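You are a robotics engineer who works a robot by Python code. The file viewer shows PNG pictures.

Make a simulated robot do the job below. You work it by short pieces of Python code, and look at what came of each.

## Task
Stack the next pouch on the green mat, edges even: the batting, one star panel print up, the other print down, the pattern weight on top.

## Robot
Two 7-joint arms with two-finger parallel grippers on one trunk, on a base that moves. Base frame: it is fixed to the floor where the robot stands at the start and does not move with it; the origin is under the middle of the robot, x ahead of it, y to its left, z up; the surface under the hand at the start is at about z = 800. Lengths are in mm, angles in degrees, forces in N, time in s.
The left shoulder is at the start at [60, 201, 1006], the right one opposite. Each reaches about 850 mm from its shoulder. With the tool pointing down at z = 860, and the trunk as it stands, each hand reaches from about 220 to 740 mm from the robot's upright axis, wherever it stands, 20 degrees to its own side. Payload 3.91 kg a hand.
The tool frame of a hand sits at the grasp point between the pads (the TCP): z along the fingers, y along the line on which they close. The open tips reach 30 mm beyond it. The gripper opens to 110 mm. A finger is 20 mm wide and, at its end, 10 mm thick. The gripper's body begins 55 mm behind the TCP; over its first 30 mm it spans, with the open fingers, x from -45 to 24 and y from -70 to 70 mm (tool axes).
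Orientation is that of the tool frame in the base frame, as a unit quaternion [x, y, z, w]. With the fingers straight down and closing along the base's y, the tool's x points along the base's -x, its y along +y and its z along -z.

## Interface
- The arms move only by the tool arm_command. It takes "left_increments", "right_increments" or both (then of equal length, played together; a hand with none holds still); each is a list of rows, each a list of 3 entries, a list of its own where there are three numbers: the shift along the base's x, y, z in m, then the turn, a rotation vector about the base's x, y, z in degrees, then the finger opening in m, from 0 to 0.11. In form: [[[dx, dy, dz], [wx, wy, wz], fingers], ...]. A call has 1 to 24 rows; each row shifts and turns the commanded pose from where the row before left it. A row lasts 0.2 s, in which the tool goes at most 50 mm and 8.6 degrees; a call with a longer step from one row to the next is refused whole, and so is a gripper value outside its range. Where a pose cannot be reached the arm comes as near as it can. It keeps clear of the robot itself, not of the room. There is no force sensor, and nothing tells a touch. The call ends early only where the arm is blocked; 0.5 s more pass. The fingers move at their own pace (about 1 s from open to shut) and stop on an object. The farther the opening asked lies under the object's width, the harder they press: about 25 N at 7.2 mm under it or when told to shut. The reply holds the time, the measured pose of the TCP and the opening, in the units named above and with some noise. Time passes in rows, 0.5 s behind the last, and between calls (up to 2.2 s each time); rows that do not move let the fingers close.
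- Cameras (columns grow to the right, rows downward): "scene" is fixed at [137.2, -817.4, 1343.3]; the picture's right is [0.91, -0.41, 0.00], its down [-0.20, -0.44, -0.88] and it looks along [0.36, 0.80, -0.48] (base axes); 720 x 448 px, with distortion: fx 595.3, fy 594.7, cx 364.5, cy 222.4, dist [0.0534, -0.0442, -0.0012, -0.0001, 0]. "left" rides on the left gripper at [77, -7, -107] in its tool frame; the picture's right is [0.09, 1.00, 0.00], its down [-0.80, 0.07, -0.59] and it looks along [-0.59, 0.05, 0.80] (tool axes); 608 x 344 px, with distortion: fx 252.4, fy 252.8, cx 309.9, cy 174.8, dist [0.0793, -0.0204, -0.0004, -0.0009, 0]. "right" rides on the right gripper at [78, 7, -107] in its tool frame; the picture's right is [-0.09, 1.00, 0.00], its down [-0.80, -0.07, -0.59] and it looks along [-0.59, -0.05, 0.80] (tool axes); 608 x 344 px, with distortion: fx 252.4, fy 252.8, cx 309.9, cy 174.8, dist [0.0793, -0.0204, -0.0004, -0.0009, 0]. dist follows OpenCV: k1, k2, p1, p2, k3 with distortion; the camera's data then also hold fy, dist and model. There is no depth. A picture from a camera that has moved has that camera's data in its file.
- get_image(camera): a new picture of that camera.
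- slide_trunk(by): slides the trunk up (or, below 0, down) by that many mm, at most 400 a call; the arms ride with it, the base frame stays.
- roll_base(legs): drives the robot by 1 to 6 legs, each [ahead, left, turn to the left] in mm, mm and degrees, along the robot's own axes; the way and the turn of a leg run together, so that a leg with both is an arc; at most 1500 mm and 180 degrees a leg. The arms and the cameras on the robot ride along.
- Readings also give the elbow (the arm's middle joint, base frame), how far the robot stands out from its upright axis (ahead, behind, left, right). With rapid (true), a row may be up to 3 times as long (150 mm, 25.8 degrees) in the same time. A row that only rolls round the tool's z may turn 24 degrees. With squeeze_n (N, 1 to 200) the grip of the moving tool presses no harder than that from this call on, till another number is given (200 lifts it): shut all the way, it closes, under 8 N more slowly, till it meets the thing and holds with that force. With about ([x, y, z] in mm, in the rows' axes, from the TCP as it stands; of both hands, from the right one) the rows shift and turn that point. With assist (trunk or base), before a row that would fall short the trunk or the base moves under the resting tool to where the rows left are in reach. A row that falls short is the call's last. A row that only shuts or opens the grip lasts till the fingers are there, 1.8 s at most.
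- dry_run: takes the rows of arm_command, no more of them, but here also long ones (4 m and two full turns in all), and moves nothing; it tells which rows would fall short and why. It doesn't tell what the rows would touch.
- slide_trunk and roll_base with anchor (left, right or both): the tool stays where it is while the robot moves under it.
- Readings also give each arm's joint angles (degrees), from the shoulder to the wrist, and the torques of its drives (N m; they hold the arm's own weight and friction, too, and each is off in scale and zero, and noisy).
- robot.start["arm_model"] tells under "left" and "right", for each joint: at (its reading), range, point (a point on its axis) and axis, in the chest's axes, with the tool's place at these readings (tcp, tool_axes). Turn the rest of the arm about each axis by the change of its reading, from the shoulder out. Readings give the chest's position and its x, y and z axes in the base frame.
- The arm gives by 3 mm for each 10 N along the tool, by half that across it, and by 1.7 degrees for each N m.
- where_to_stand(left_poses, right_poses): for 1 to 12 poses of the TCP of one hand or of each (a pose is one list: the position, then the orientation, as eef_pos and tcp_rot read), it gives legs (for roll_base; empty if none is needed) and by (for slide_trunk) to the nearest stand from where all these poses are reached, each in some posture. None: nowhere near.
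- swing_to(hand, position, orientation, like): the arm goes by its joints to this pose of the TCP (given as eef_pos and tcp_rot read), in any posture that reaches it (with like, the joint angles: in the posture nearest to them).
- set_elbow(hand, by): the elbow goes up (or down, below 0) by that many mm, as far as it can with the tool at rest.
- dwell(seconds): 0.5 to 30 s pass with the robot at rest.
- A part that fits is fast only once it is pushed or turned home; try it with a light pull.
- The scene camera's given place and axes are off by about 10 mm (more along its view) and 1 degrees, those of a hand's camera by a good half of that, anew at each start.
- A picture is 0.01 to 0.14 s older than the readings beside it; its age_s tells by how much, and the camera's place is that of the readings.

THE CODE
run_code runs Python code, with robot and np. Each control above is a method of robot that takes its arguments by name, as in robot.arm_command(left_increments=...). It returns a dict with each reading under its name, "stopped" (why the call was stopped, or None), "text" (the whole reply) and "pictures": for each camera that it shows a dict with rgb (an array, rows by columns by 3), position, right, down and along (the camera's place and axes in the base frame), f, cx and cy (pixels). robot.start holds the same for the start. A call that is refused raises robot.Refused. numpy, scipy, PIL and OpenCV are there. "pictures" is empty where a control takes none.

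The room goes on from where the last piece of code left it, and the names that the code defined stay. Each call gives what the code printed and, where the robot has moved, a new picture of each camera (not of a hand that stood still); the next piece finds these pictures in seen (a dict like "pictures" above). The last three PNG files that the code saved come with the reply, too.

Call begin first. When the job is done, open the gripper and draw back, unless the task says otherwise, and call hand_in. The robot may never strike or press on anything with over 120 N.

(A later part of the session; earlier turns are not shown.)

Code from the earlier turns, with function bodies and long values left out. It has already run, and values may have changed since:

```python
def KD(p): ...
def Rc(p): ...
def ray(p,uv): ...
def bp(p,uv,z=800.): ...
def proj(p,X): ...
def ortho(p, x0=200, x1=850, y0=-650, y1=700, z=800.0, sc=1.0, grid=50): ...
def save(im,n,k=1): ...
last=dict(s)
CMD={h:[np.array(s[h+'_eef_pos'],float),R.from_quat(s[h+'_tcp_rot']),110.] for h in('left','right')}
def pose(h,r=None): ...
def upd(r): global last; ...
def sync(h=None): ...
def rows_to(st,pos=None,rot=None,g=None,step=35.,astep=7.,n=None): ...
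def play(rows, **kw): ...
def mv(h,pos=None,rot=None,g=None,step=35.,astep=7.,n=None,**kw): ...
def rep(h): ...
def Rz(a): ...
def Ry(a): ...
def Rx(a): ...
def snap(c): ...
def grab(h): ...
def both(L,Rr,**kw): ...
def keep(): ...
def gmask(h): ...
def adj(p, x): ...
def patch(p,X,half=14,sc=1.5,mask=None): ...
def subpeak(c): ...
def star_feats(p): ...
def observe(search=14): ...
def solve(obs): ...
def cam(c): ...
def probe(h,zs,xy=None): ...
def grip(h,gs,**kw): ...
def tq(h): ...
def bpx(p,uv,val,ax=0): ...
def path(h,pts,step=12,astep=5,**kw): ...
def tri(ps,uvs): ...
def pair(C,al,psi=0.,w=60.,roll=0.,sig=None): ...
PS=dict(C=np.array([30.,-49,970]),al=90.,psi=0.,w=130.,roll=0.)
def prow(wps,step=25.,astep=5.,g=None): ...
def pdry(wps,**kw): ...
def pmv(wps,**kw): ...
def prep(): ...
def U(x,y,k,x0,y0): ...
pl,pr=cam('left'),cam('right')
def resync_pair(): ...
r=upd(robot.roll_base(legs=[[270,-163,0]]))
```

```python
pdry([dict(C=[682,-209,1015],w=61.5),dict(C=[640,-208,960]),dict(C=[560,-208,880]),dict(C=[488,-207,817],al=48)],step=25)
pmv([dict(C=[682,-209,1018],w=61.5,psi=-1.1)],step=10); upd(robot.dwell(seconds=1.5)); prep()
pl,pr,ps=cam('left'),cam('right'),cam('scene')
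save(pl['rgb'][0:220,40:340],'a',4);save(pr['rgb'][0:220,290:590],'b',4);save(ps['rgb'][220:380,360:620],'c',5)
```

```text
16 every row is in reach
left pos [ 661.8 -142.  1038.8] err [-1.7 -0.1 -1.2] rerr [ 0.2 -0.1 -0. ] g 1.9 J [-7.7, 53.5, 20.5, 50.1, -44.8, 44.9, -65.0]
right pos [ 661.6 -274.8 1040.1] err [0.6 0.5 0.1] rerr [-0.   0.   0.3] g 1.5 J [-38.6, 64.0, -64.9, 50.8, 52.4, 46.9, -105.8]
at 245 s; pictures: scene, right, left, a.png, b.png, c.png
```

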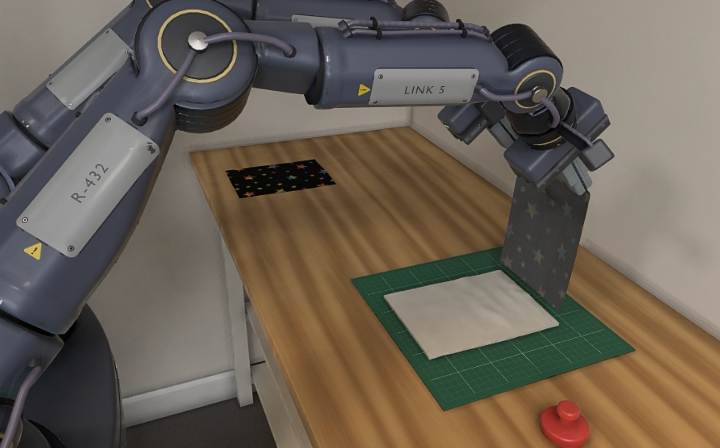

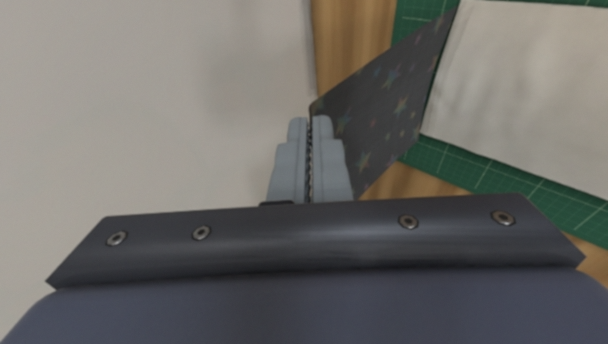

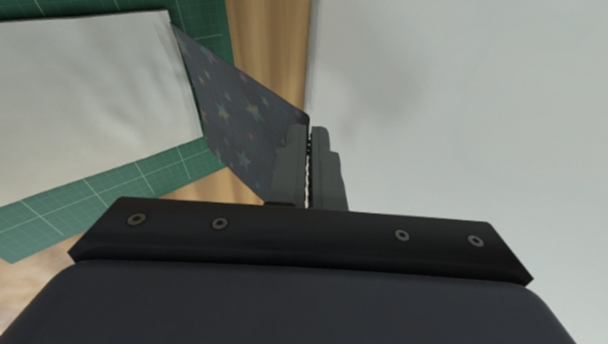

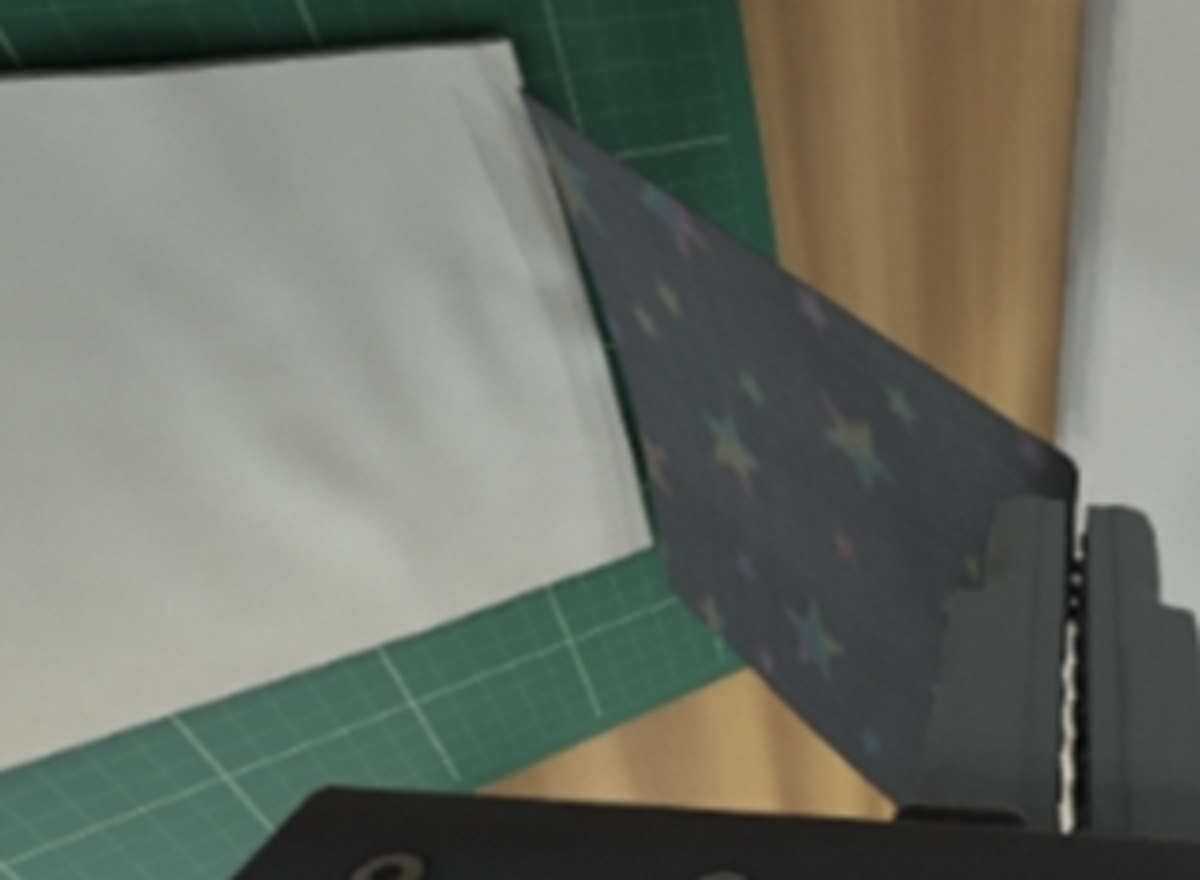

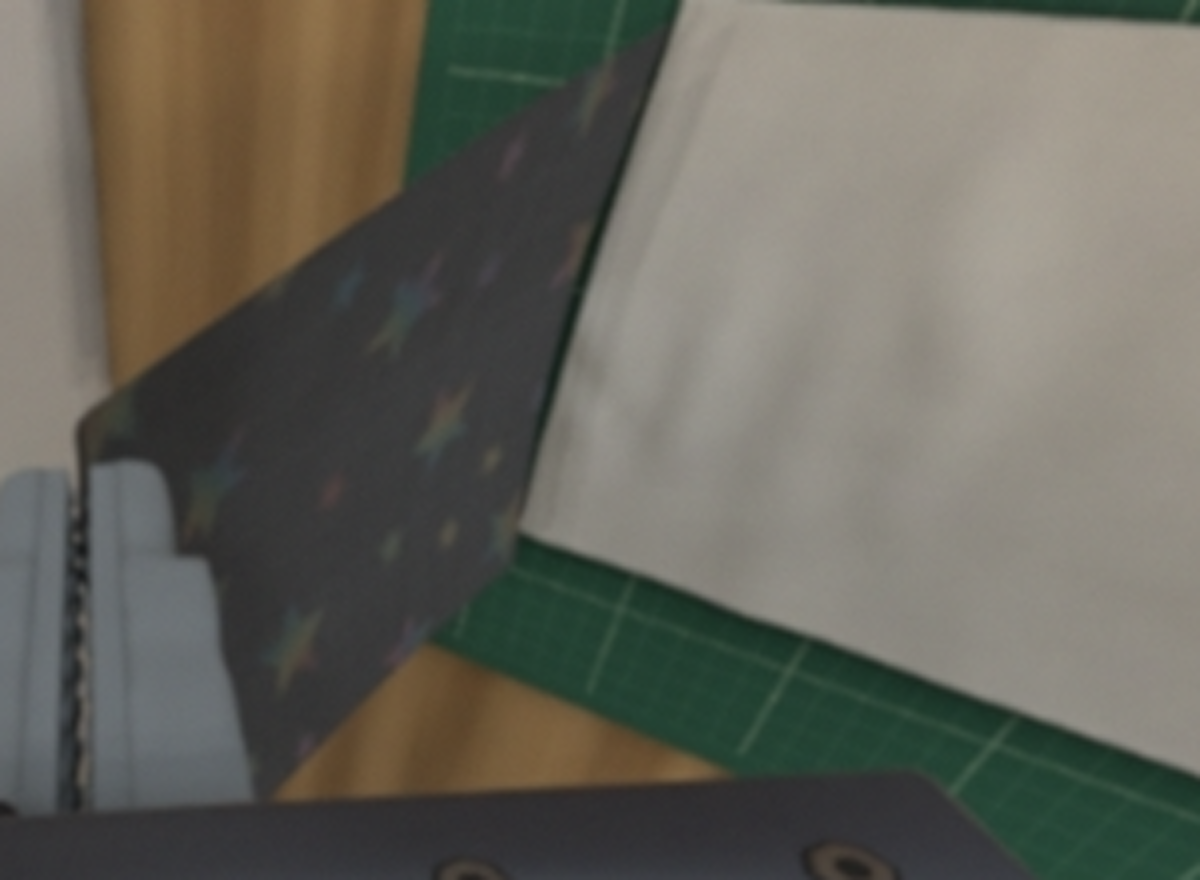

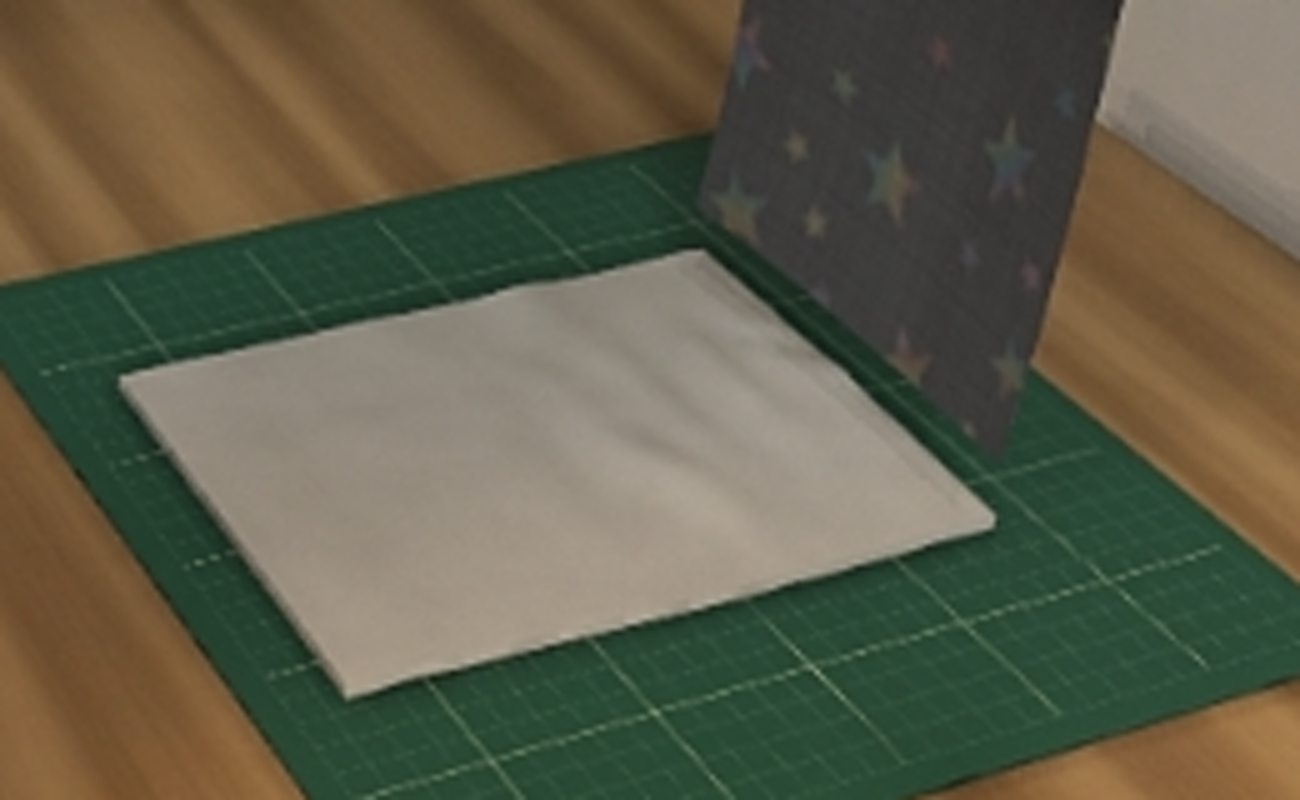

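```python
L=lambda x,y:U(x,y,4,40,0); Rr=lambda x,y:U(x,y,4,290,0); S=lambda x,y:U(x,y,5,360,220)
print('panel L',tri([pl,pr,ps],[L(519,86),Rr(512,566),S(696,206)]))
print('panel R',tri([pl,pr,ps],[L(670,587),Rr(667,27),S(1001,465)]))
print('bat farL',tri([pl,pr,ps],[L(513,41),Rr(520,530),S(705,249)]))
print('bat farR',tri([pl,pr,ps],[L(653,543),Rr(683,-3),S(996,514)]))
print(bp(ps,[S(705,249),S(996,514),S(120,376),S(346,688)],807).round(1))
```

```text
panel L (array([ 676.6, -137.1,  828.5]), [1.8, 1.6, 0.6])
panel R (array([ 676.9, -285.6,  828.8]), [1.4, 1.4, 0.3])
bat farL (array([ 684.3, -134.9,  808.1]), [2.0, 2.3, 0.3])
bat farR (array([ 681.9, -283.8,  807.4]), [1.5, 1.8, 0.8])
[[ 685.7 -133.7  807. ]
 [ 682.8 -282.3  807. ]
 [ 476.  -129.   807. ]
 [ 472.5 -279.4  807. ]]
at 245 s; pictures: none, as the robot has not moved
```

```python
pmv([dict(C=[689,-207,1001],psi=-1.8)],step=4); upd(robot.dwell(seconds=1.5))
def lay(dh,xa=683.,ya=-207.,zs=807.5,sl=-0.019):
    return [dict(C=[xa-d,ya-sl*max(d,0),zs+h]) for d,h in dh]
pmv(lay([(-5,189.5),(1,185.5),(10,179),(25,168),(50,147)]),step=4); prep()
pl,pr,ps=cam('left'),cam('right'),cam('scene')
save(np.hstack([pl['rgb'][0:220,40:340],pr['rgb'][0:220,290:590]]),'a',2.5);save(ps['rgb'][200:380,360:620],'c',5)
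```

```text
left pos [ 612.9 -137.4  977. ] err [-2.4  1.4  0.5] rerr [ 0.1 -0.  -0.2] g 1.9 J [-6.6, 47.3, 14.1, 71.9, -49.2, 29.8, -54.1]
right pos [ 612.6 -270.7  977.1] err [1.5 1.4 0.6] rerr [ 0.  -0.  -0.1] g 1.5 J [-46.0, 61.4, -61.0, 72.6, 58.5, 32.6, -117.2]
at 253 s; pictures: scene, right, left, a.png, c.png
```

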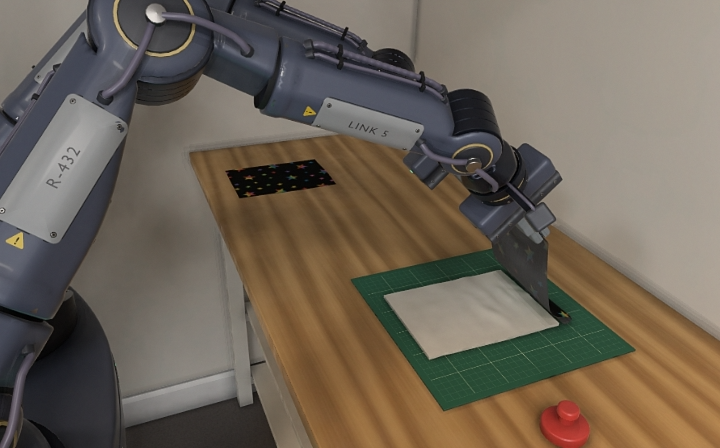

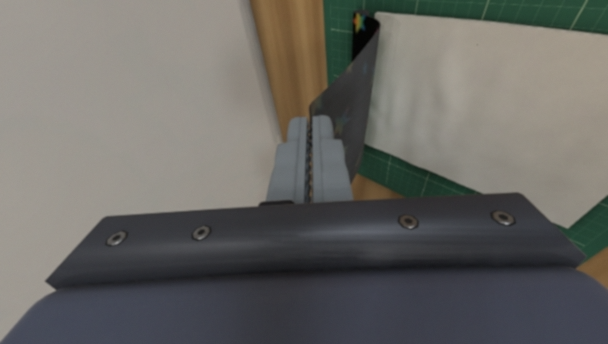

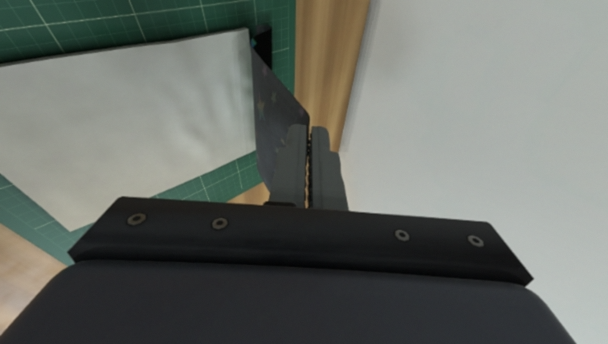

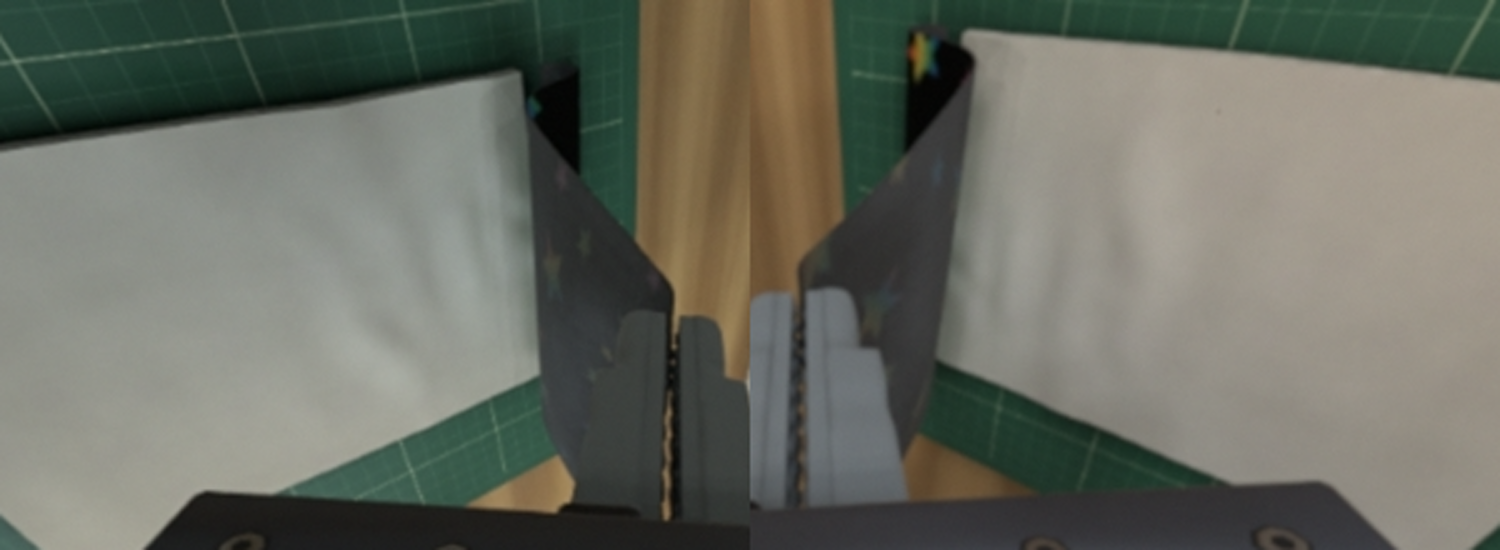

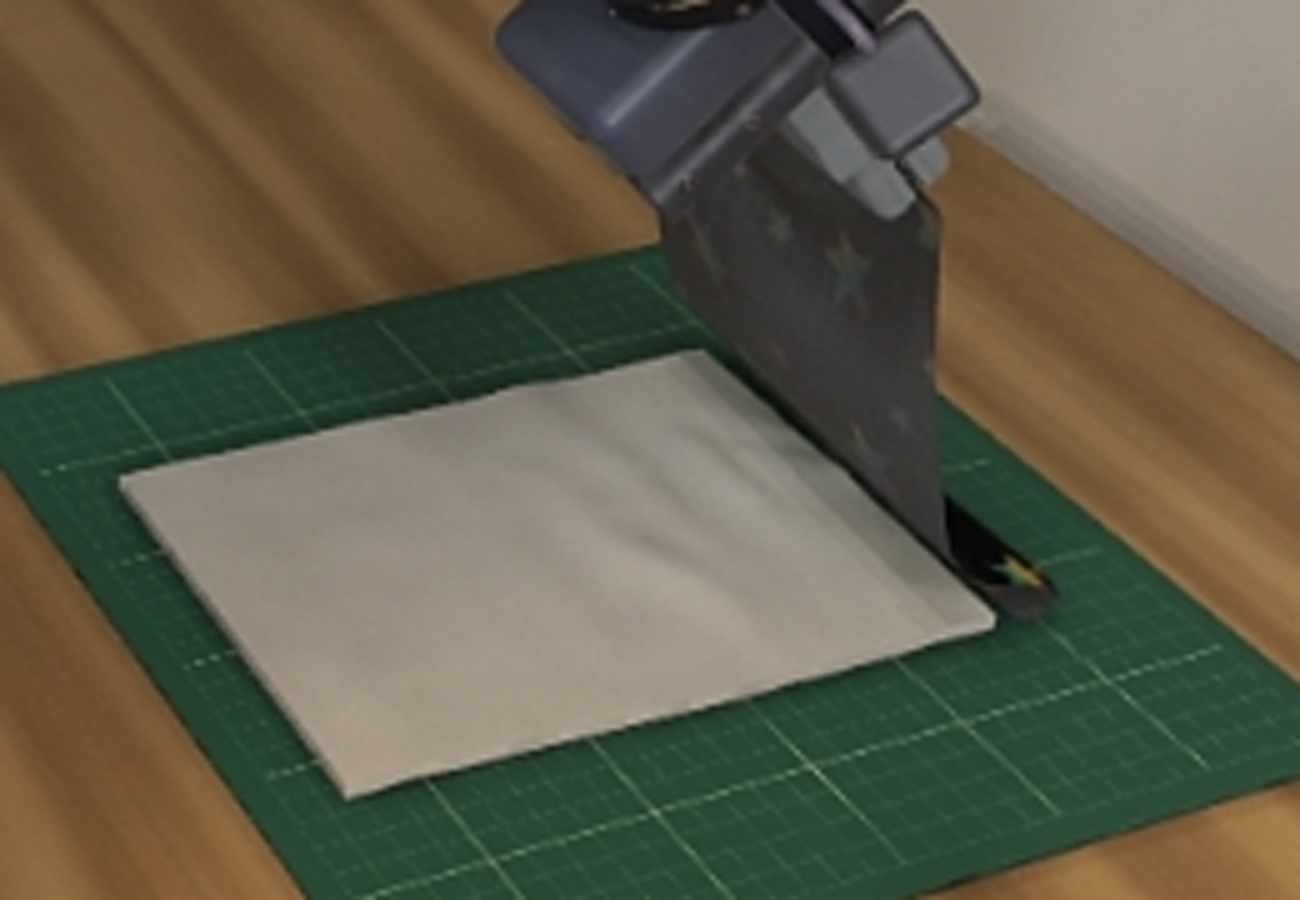

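```python
def look(y0=200):
    global pl,pr,ps
    pl,pr,ps=cam('left'),cam('right'),cam('scene')
    save(np.hstack([pl['rgb'][0:220,40:340],pr['rgb'][0:220,290:590]]),'a',2.5);save(ps['rgb'][y0:380,360:620],'c',5)
pmv(lay([(55,172)]),step=4); prep(); look()
```

```text
left pos [ 608.2 -139.1 1001.1] err [-2.1 -0.4 -0.4] rerr [ 0.1 -0.  -0.2] g 1.9 J [-6.7, 45.2, 15.6, 71.4, -47.8, 32.8, -55.6]
right pos [ 606.7 -270.8 1002.5] err [0.6 1.2 1. ] rerr [ 0.  -0.  -0.1] g 1.5 J [-47.8, 59.6, -63.1, 72.1, 55.9, 35.3, -114.4]
at 255 s; pictures: scene, right, left, a.png, c.png
```

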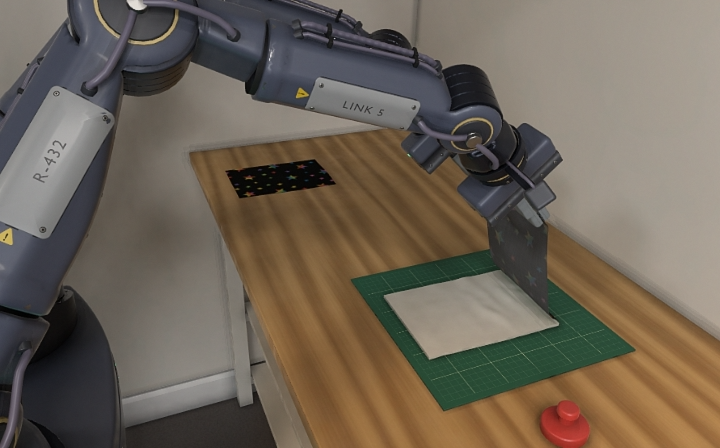

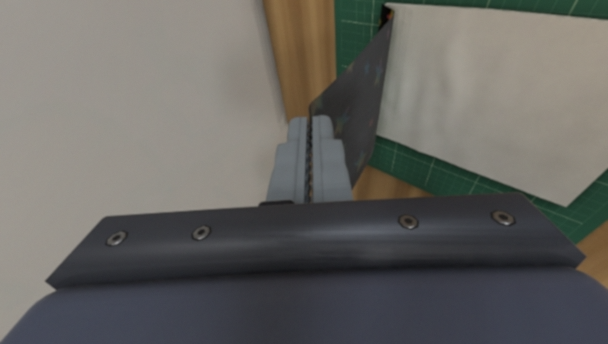

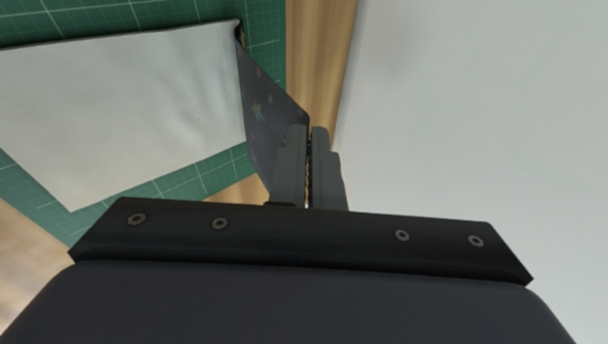

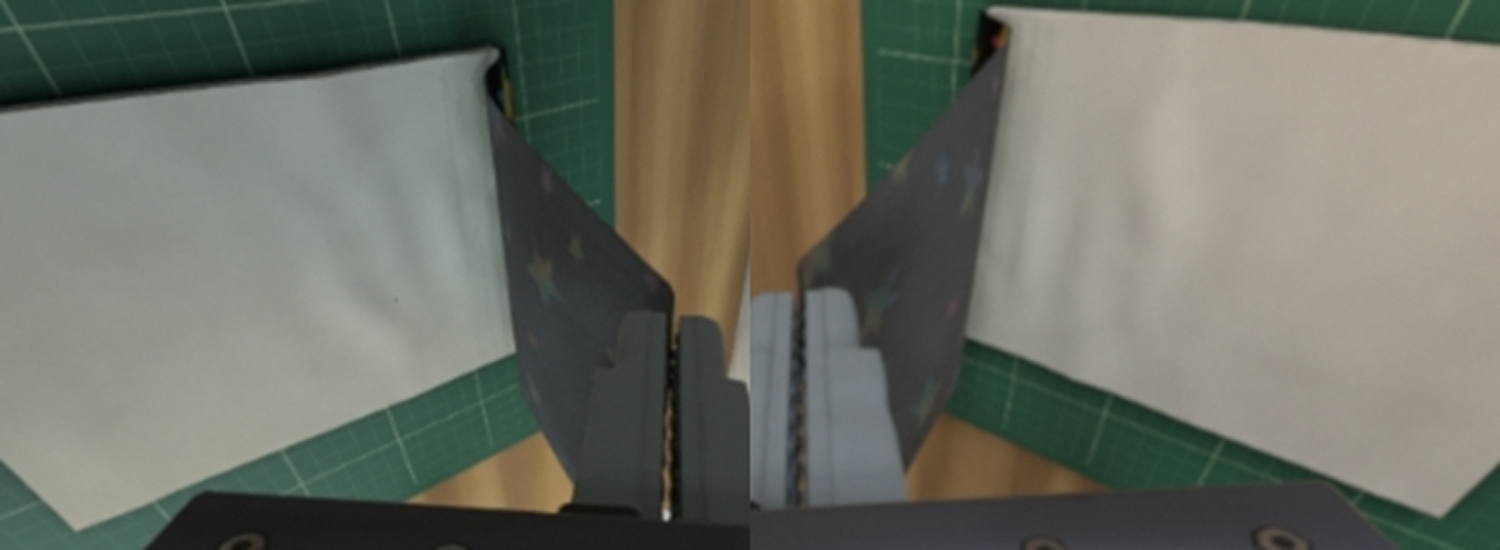

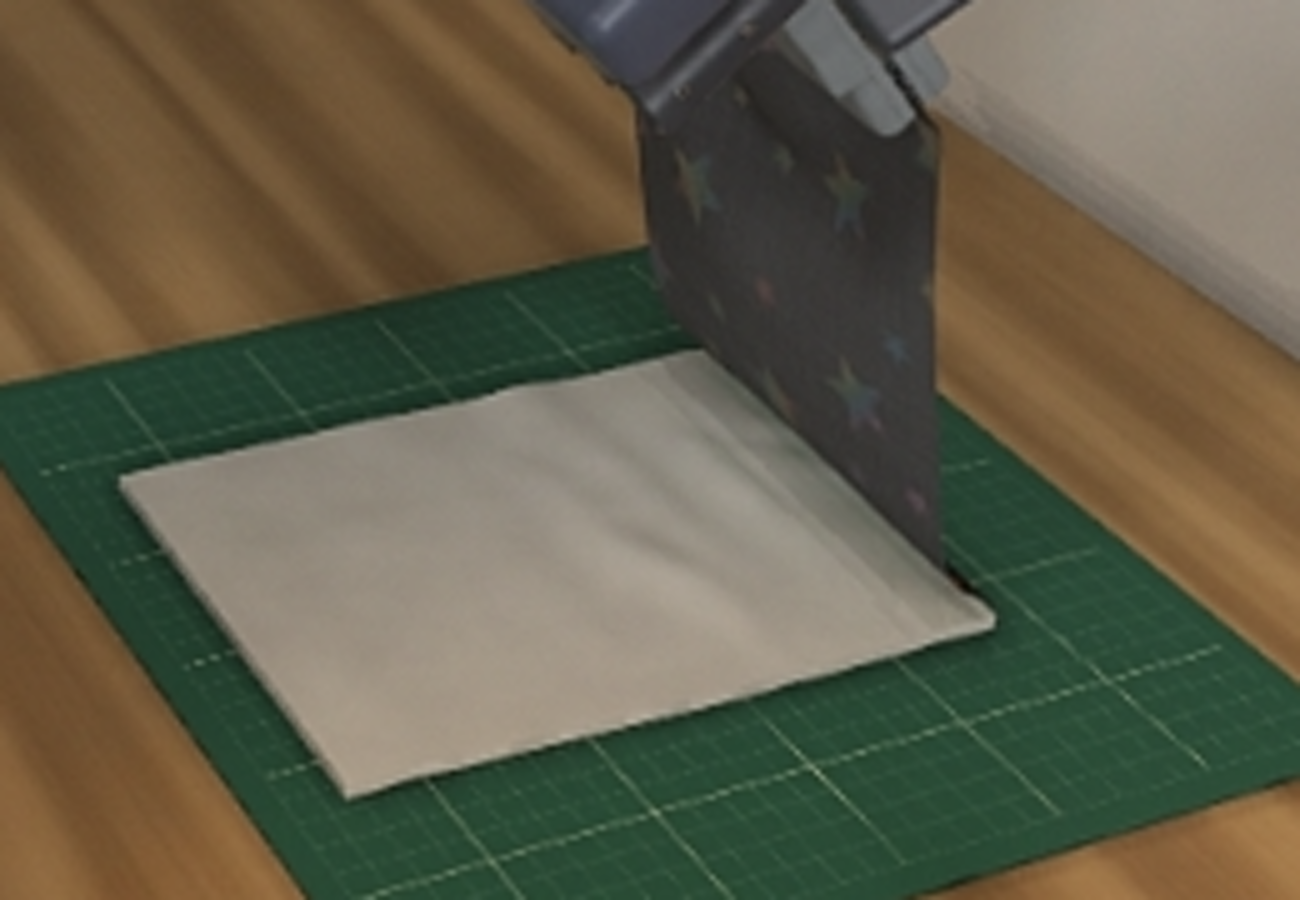

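```python
pmv(lay([(80,153),(110,122)]),step=4); prep(); look()
```

```text
left pos [ 553.7 -136.9  951.5] err [-1.6  0.7  0. ] rerr [ 0.  -0.1 -0.3] g 1.9 J [-12.0, 40.2, 4.6, 89.0, -55.9, 19.5, -40.5]
right pos [ 551.9 -267.6  953.4] err [0.8 3.4 1.9] rerr [ 0.  -0.  -0.1] g 1.5 J [-51.4, 54.4, -56.0, 89.2, 62.2, 21.8, -126.6]
at 259 s; pictures: scene, right, left, a.png, c.png
```

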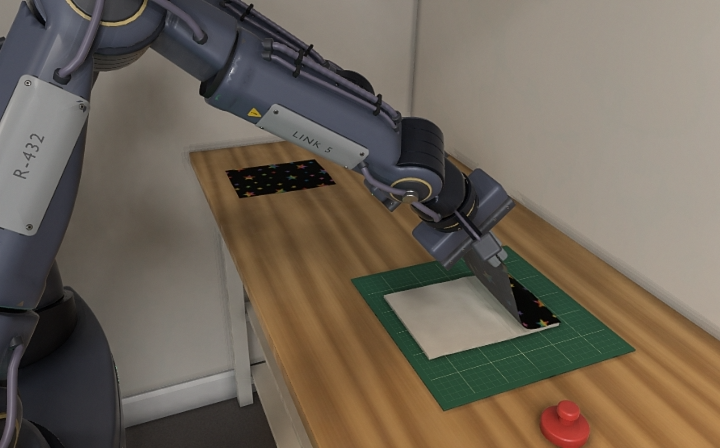

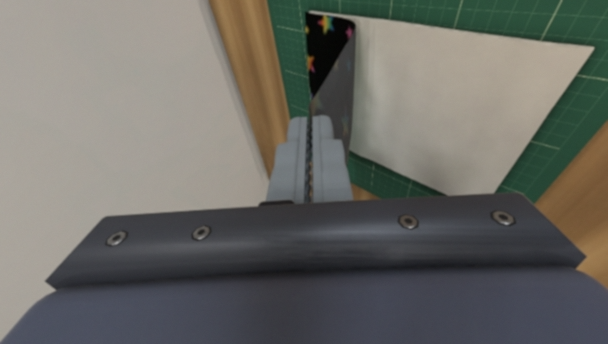

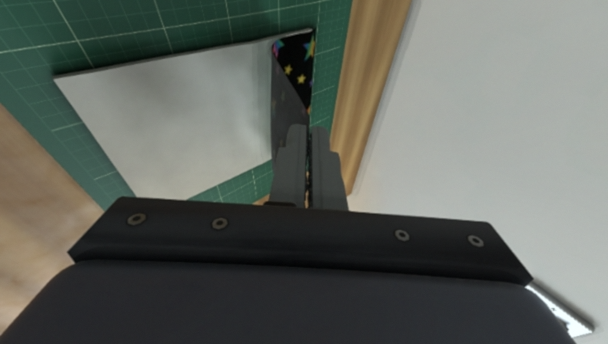

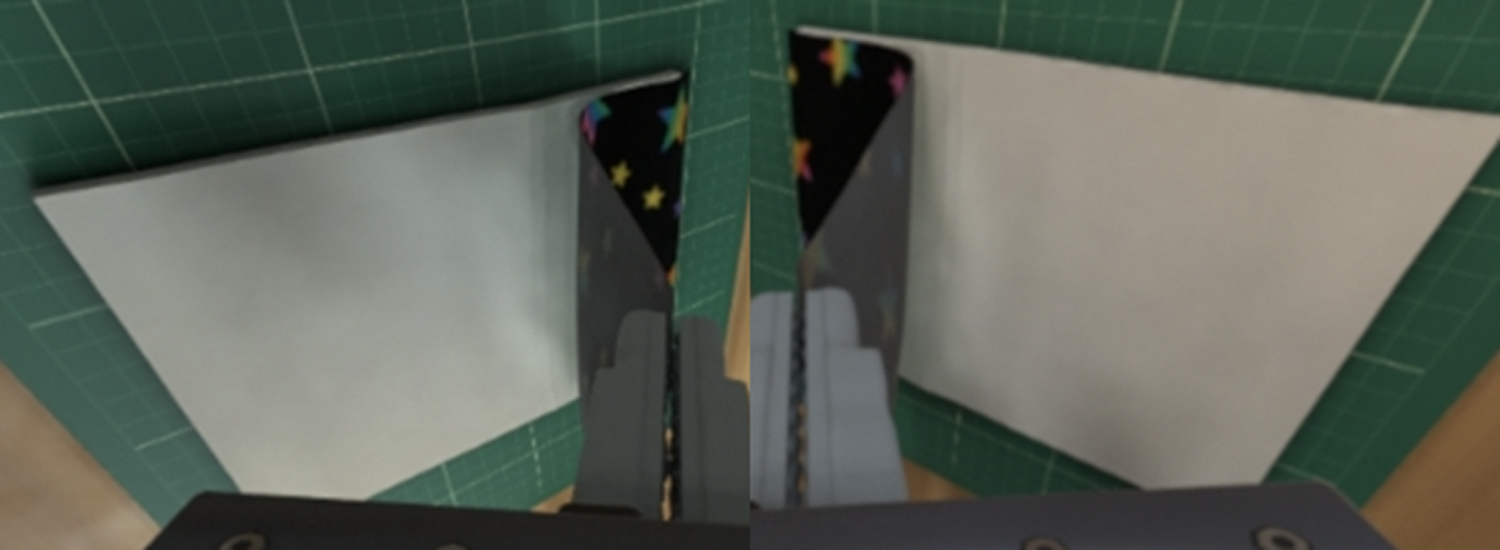

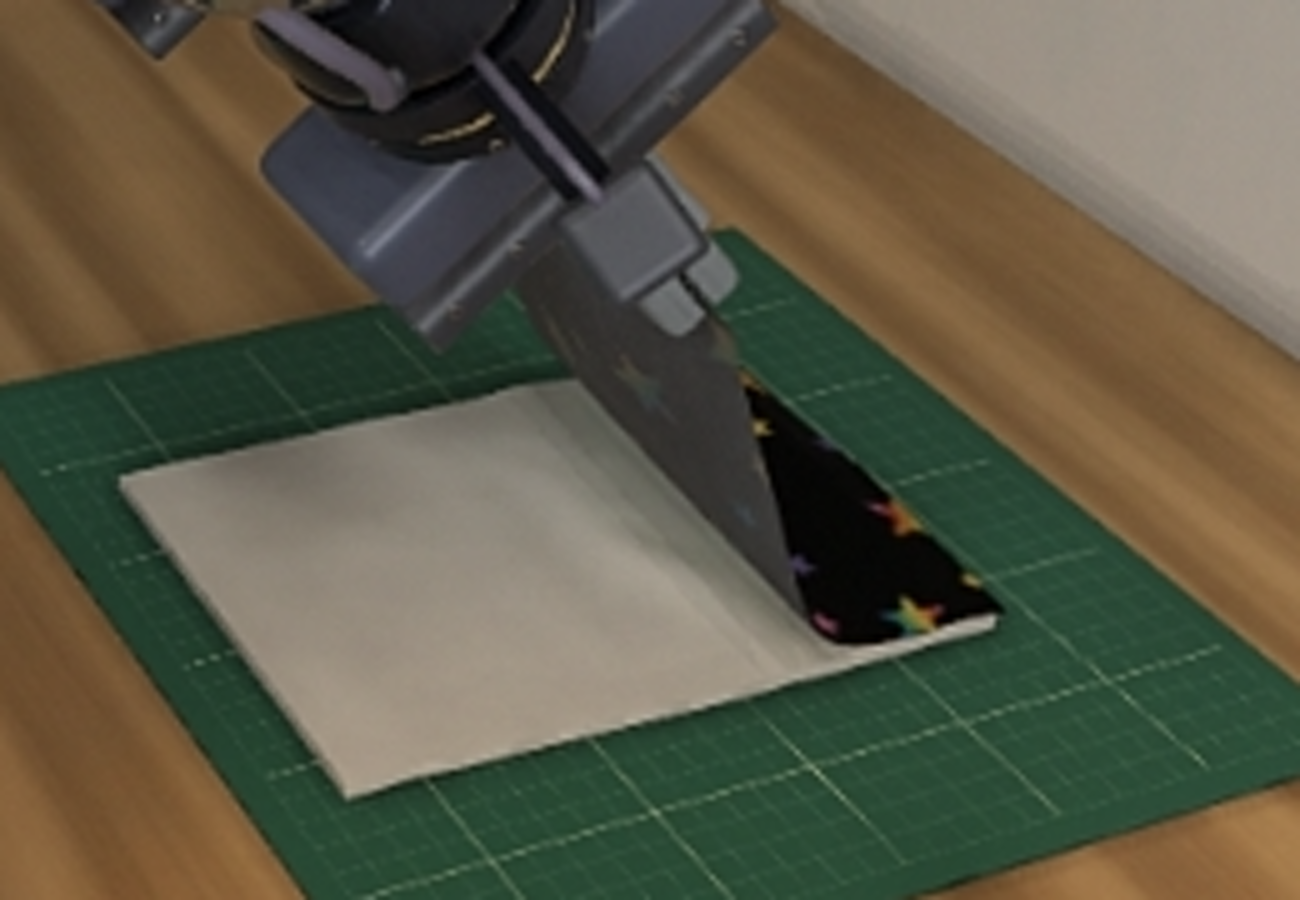

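```python
pmv(lay([(148,74),(174,39),(186,19)]),step=4); prep(); look()
save(np.hstack([ortho(p,450,720,-320,-90,z=808,sc=2.5) for p in(pl,pr)]),'b')
```

```text
left pos [ 477.8 -137.1  848.5] err [-1.5 -0.9  0. ] rerr [ 0.1 -0.  -0.2] g 1.9 J [-48.0, 56.7, -47.2, 108.9, -48.7, -20.2, -21.1]
right pos [ 475.1 -269.7  849.2] err [-0.  -0.2  0.7] rerr [ 0.1  0.1 -0.1] g 1.5 J [-19.2, 45.2, -4.8, 108.9, 47.7, -18.9, -133.6]
at 267 s; pictures: scene, right, left, a.png, c.png, b.png
```

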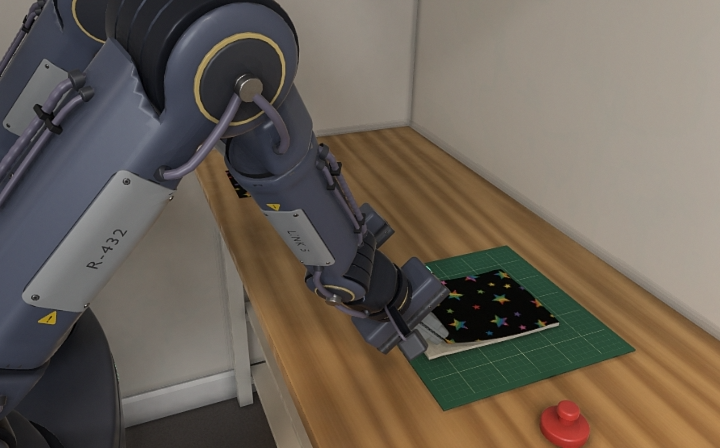

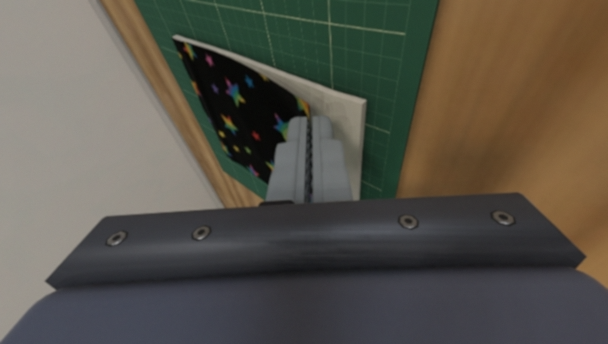

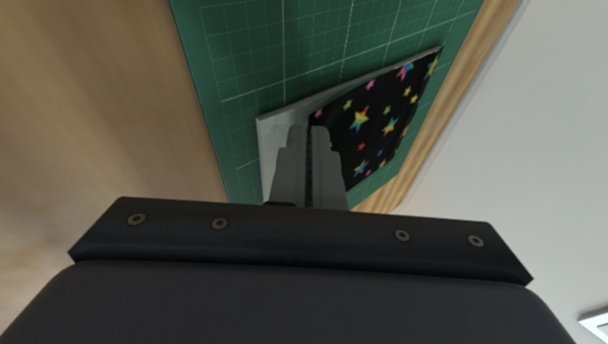

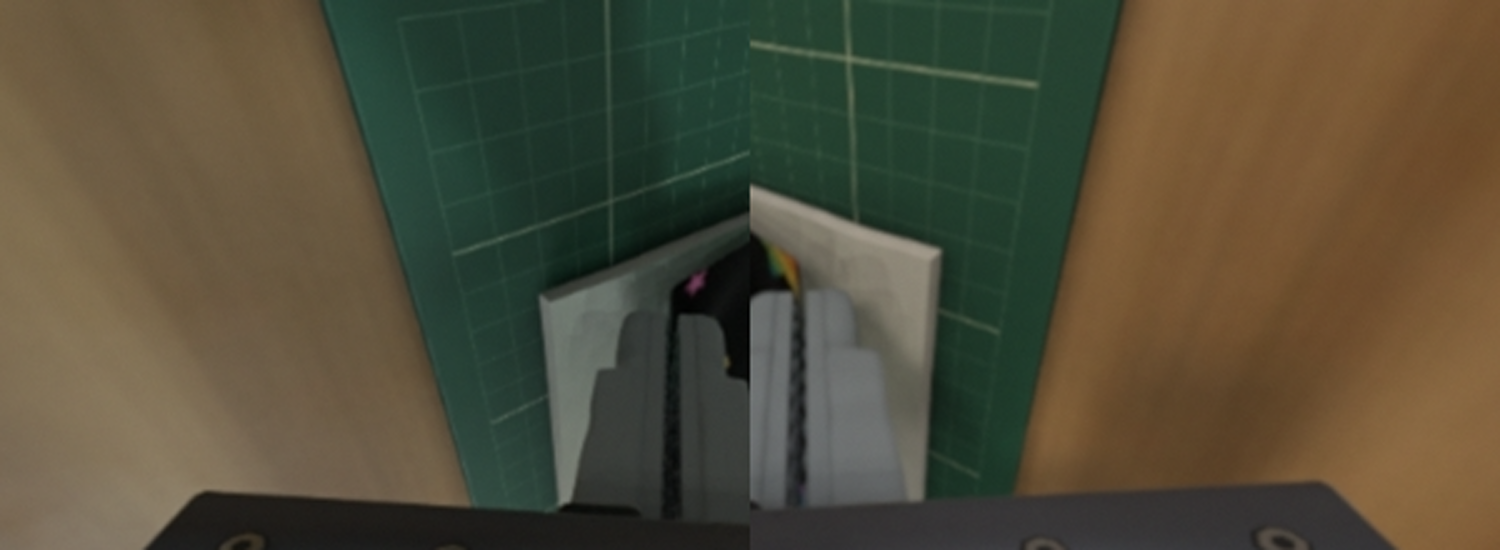

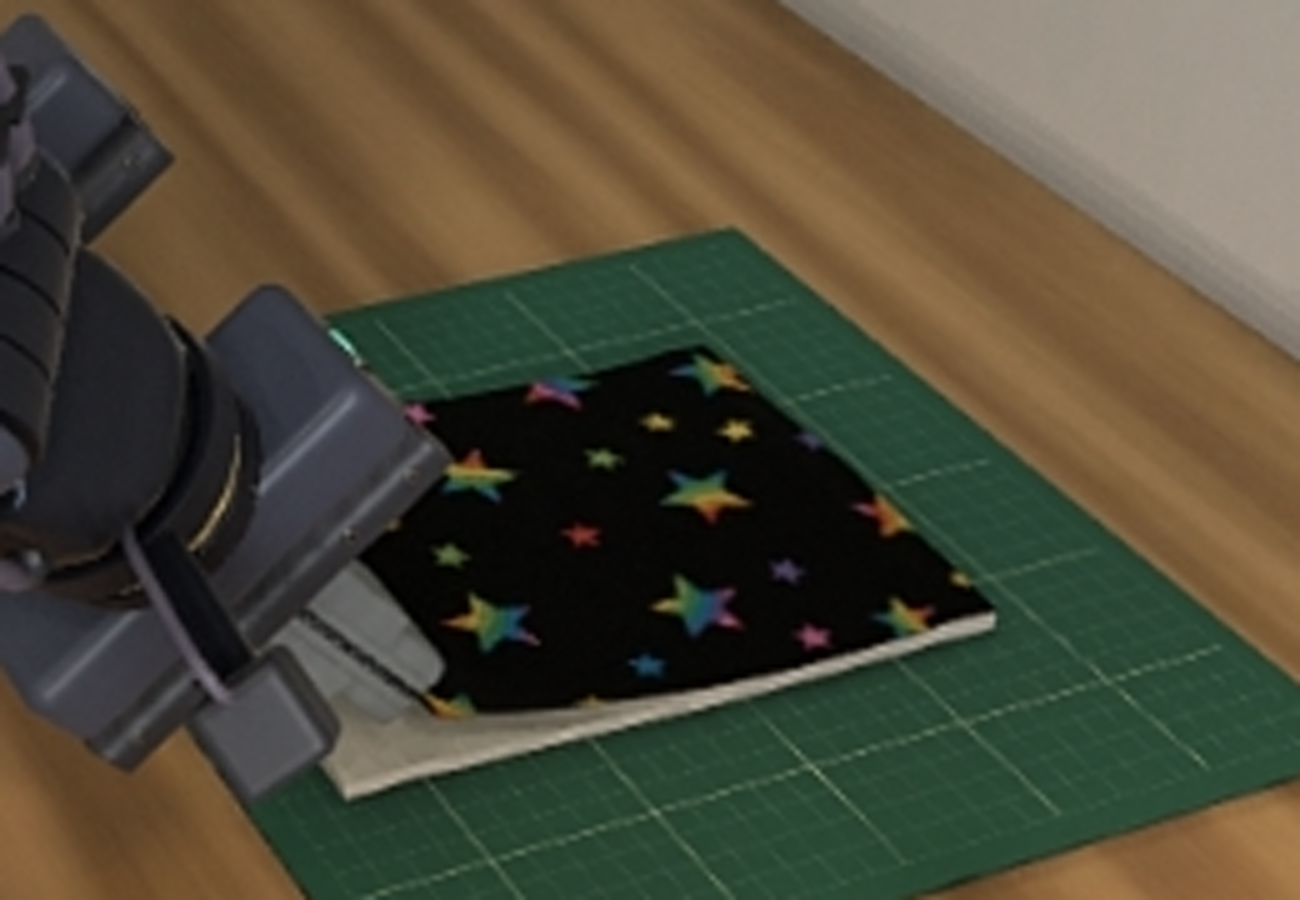

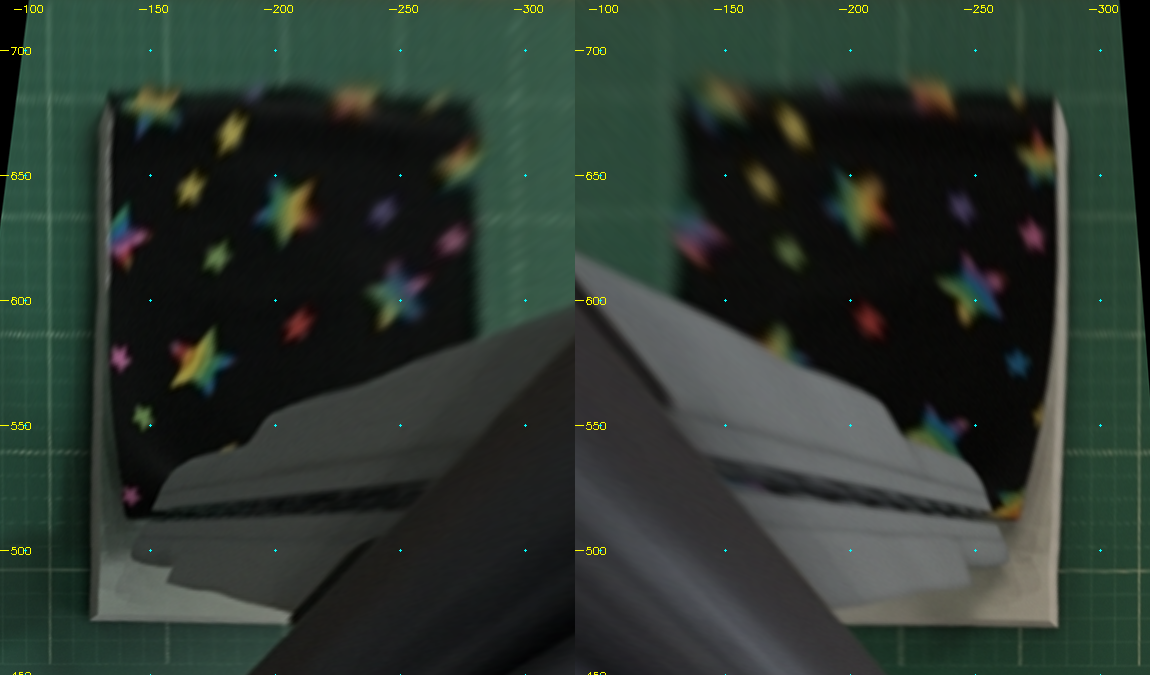

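```python
pmv(lay([(188,13)]),step=2); prep()
pmv([dict(C=PS['C']+[0.5,0,1.5],g=8,n=4)]); prep()
look(); a1=np.hstack([pl['rgb'][40:220,200:440],pr['rgb'][40:220,180:420]])
pmv([dict(C=PS['C']+[-12,0,4]),dict(C=PS['C']+[-30,0,12])],step=3); prep()
look(); a2=np.hstack([pl['rgb'][40:220,200:440],pr['rgb'][40:220,180:420]])
save(np.vstack([a1,a2]),'a',3)
```

```text
left pos [ 475.5 -136.7  842. ] err [-1.8 -0.6 -0.5] rerr [ 0.1  0.1 -0.3] g 1.9 J [-48.3, 57.9, -47.8, 109.2, -47.3, -21.4, -21.8]
right pos [ 473.4 -268.   842.6] err [0.3 1.5 0.1] rerr [ 0.1  0.1 -0.1] g 1.5 J [-17.9, 45.8, -3.6, 109.5, 45.8, -20.3, -132.3]
left pos [ 476.1 -136.3  843.4] err [-1.7 -0.2 -0.6] rerr [ 0.1  0.1 -0.3] g 7.2 J [-48.1, 57.5, -47.6, 109.2, -47.8, -21.1, -21.6]
right pos [ 473.7 -268.3  845.2] err [0.1 1.2 1.2] rerr [ 0.1  0.2 -0.2] g 7.3 J [-18.4, 45.7, -4.1, 109.3, 46.4, -19.7, -132.7]
left pos [ 445.1 -136.5  855.1] err [-2.7 -0.4 -0.9] rerr [ 0.1  0.1 -0.3] g 7.2 J [-53.1, 55.0, -50.3, 115.3, -44.9, -22.2, -23.8]
right pos [ 442.1 -267.8  856.6] err [-1.5  1.7  0.6] rerr [ 0.1  0.2 -0.2] g 7.3 J [-20.1, 41.7, -3.5, 115.4, 46.2, -22.1, -130.9]
at 273 s; pictures: scene, right, left, c.png, a.png
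```

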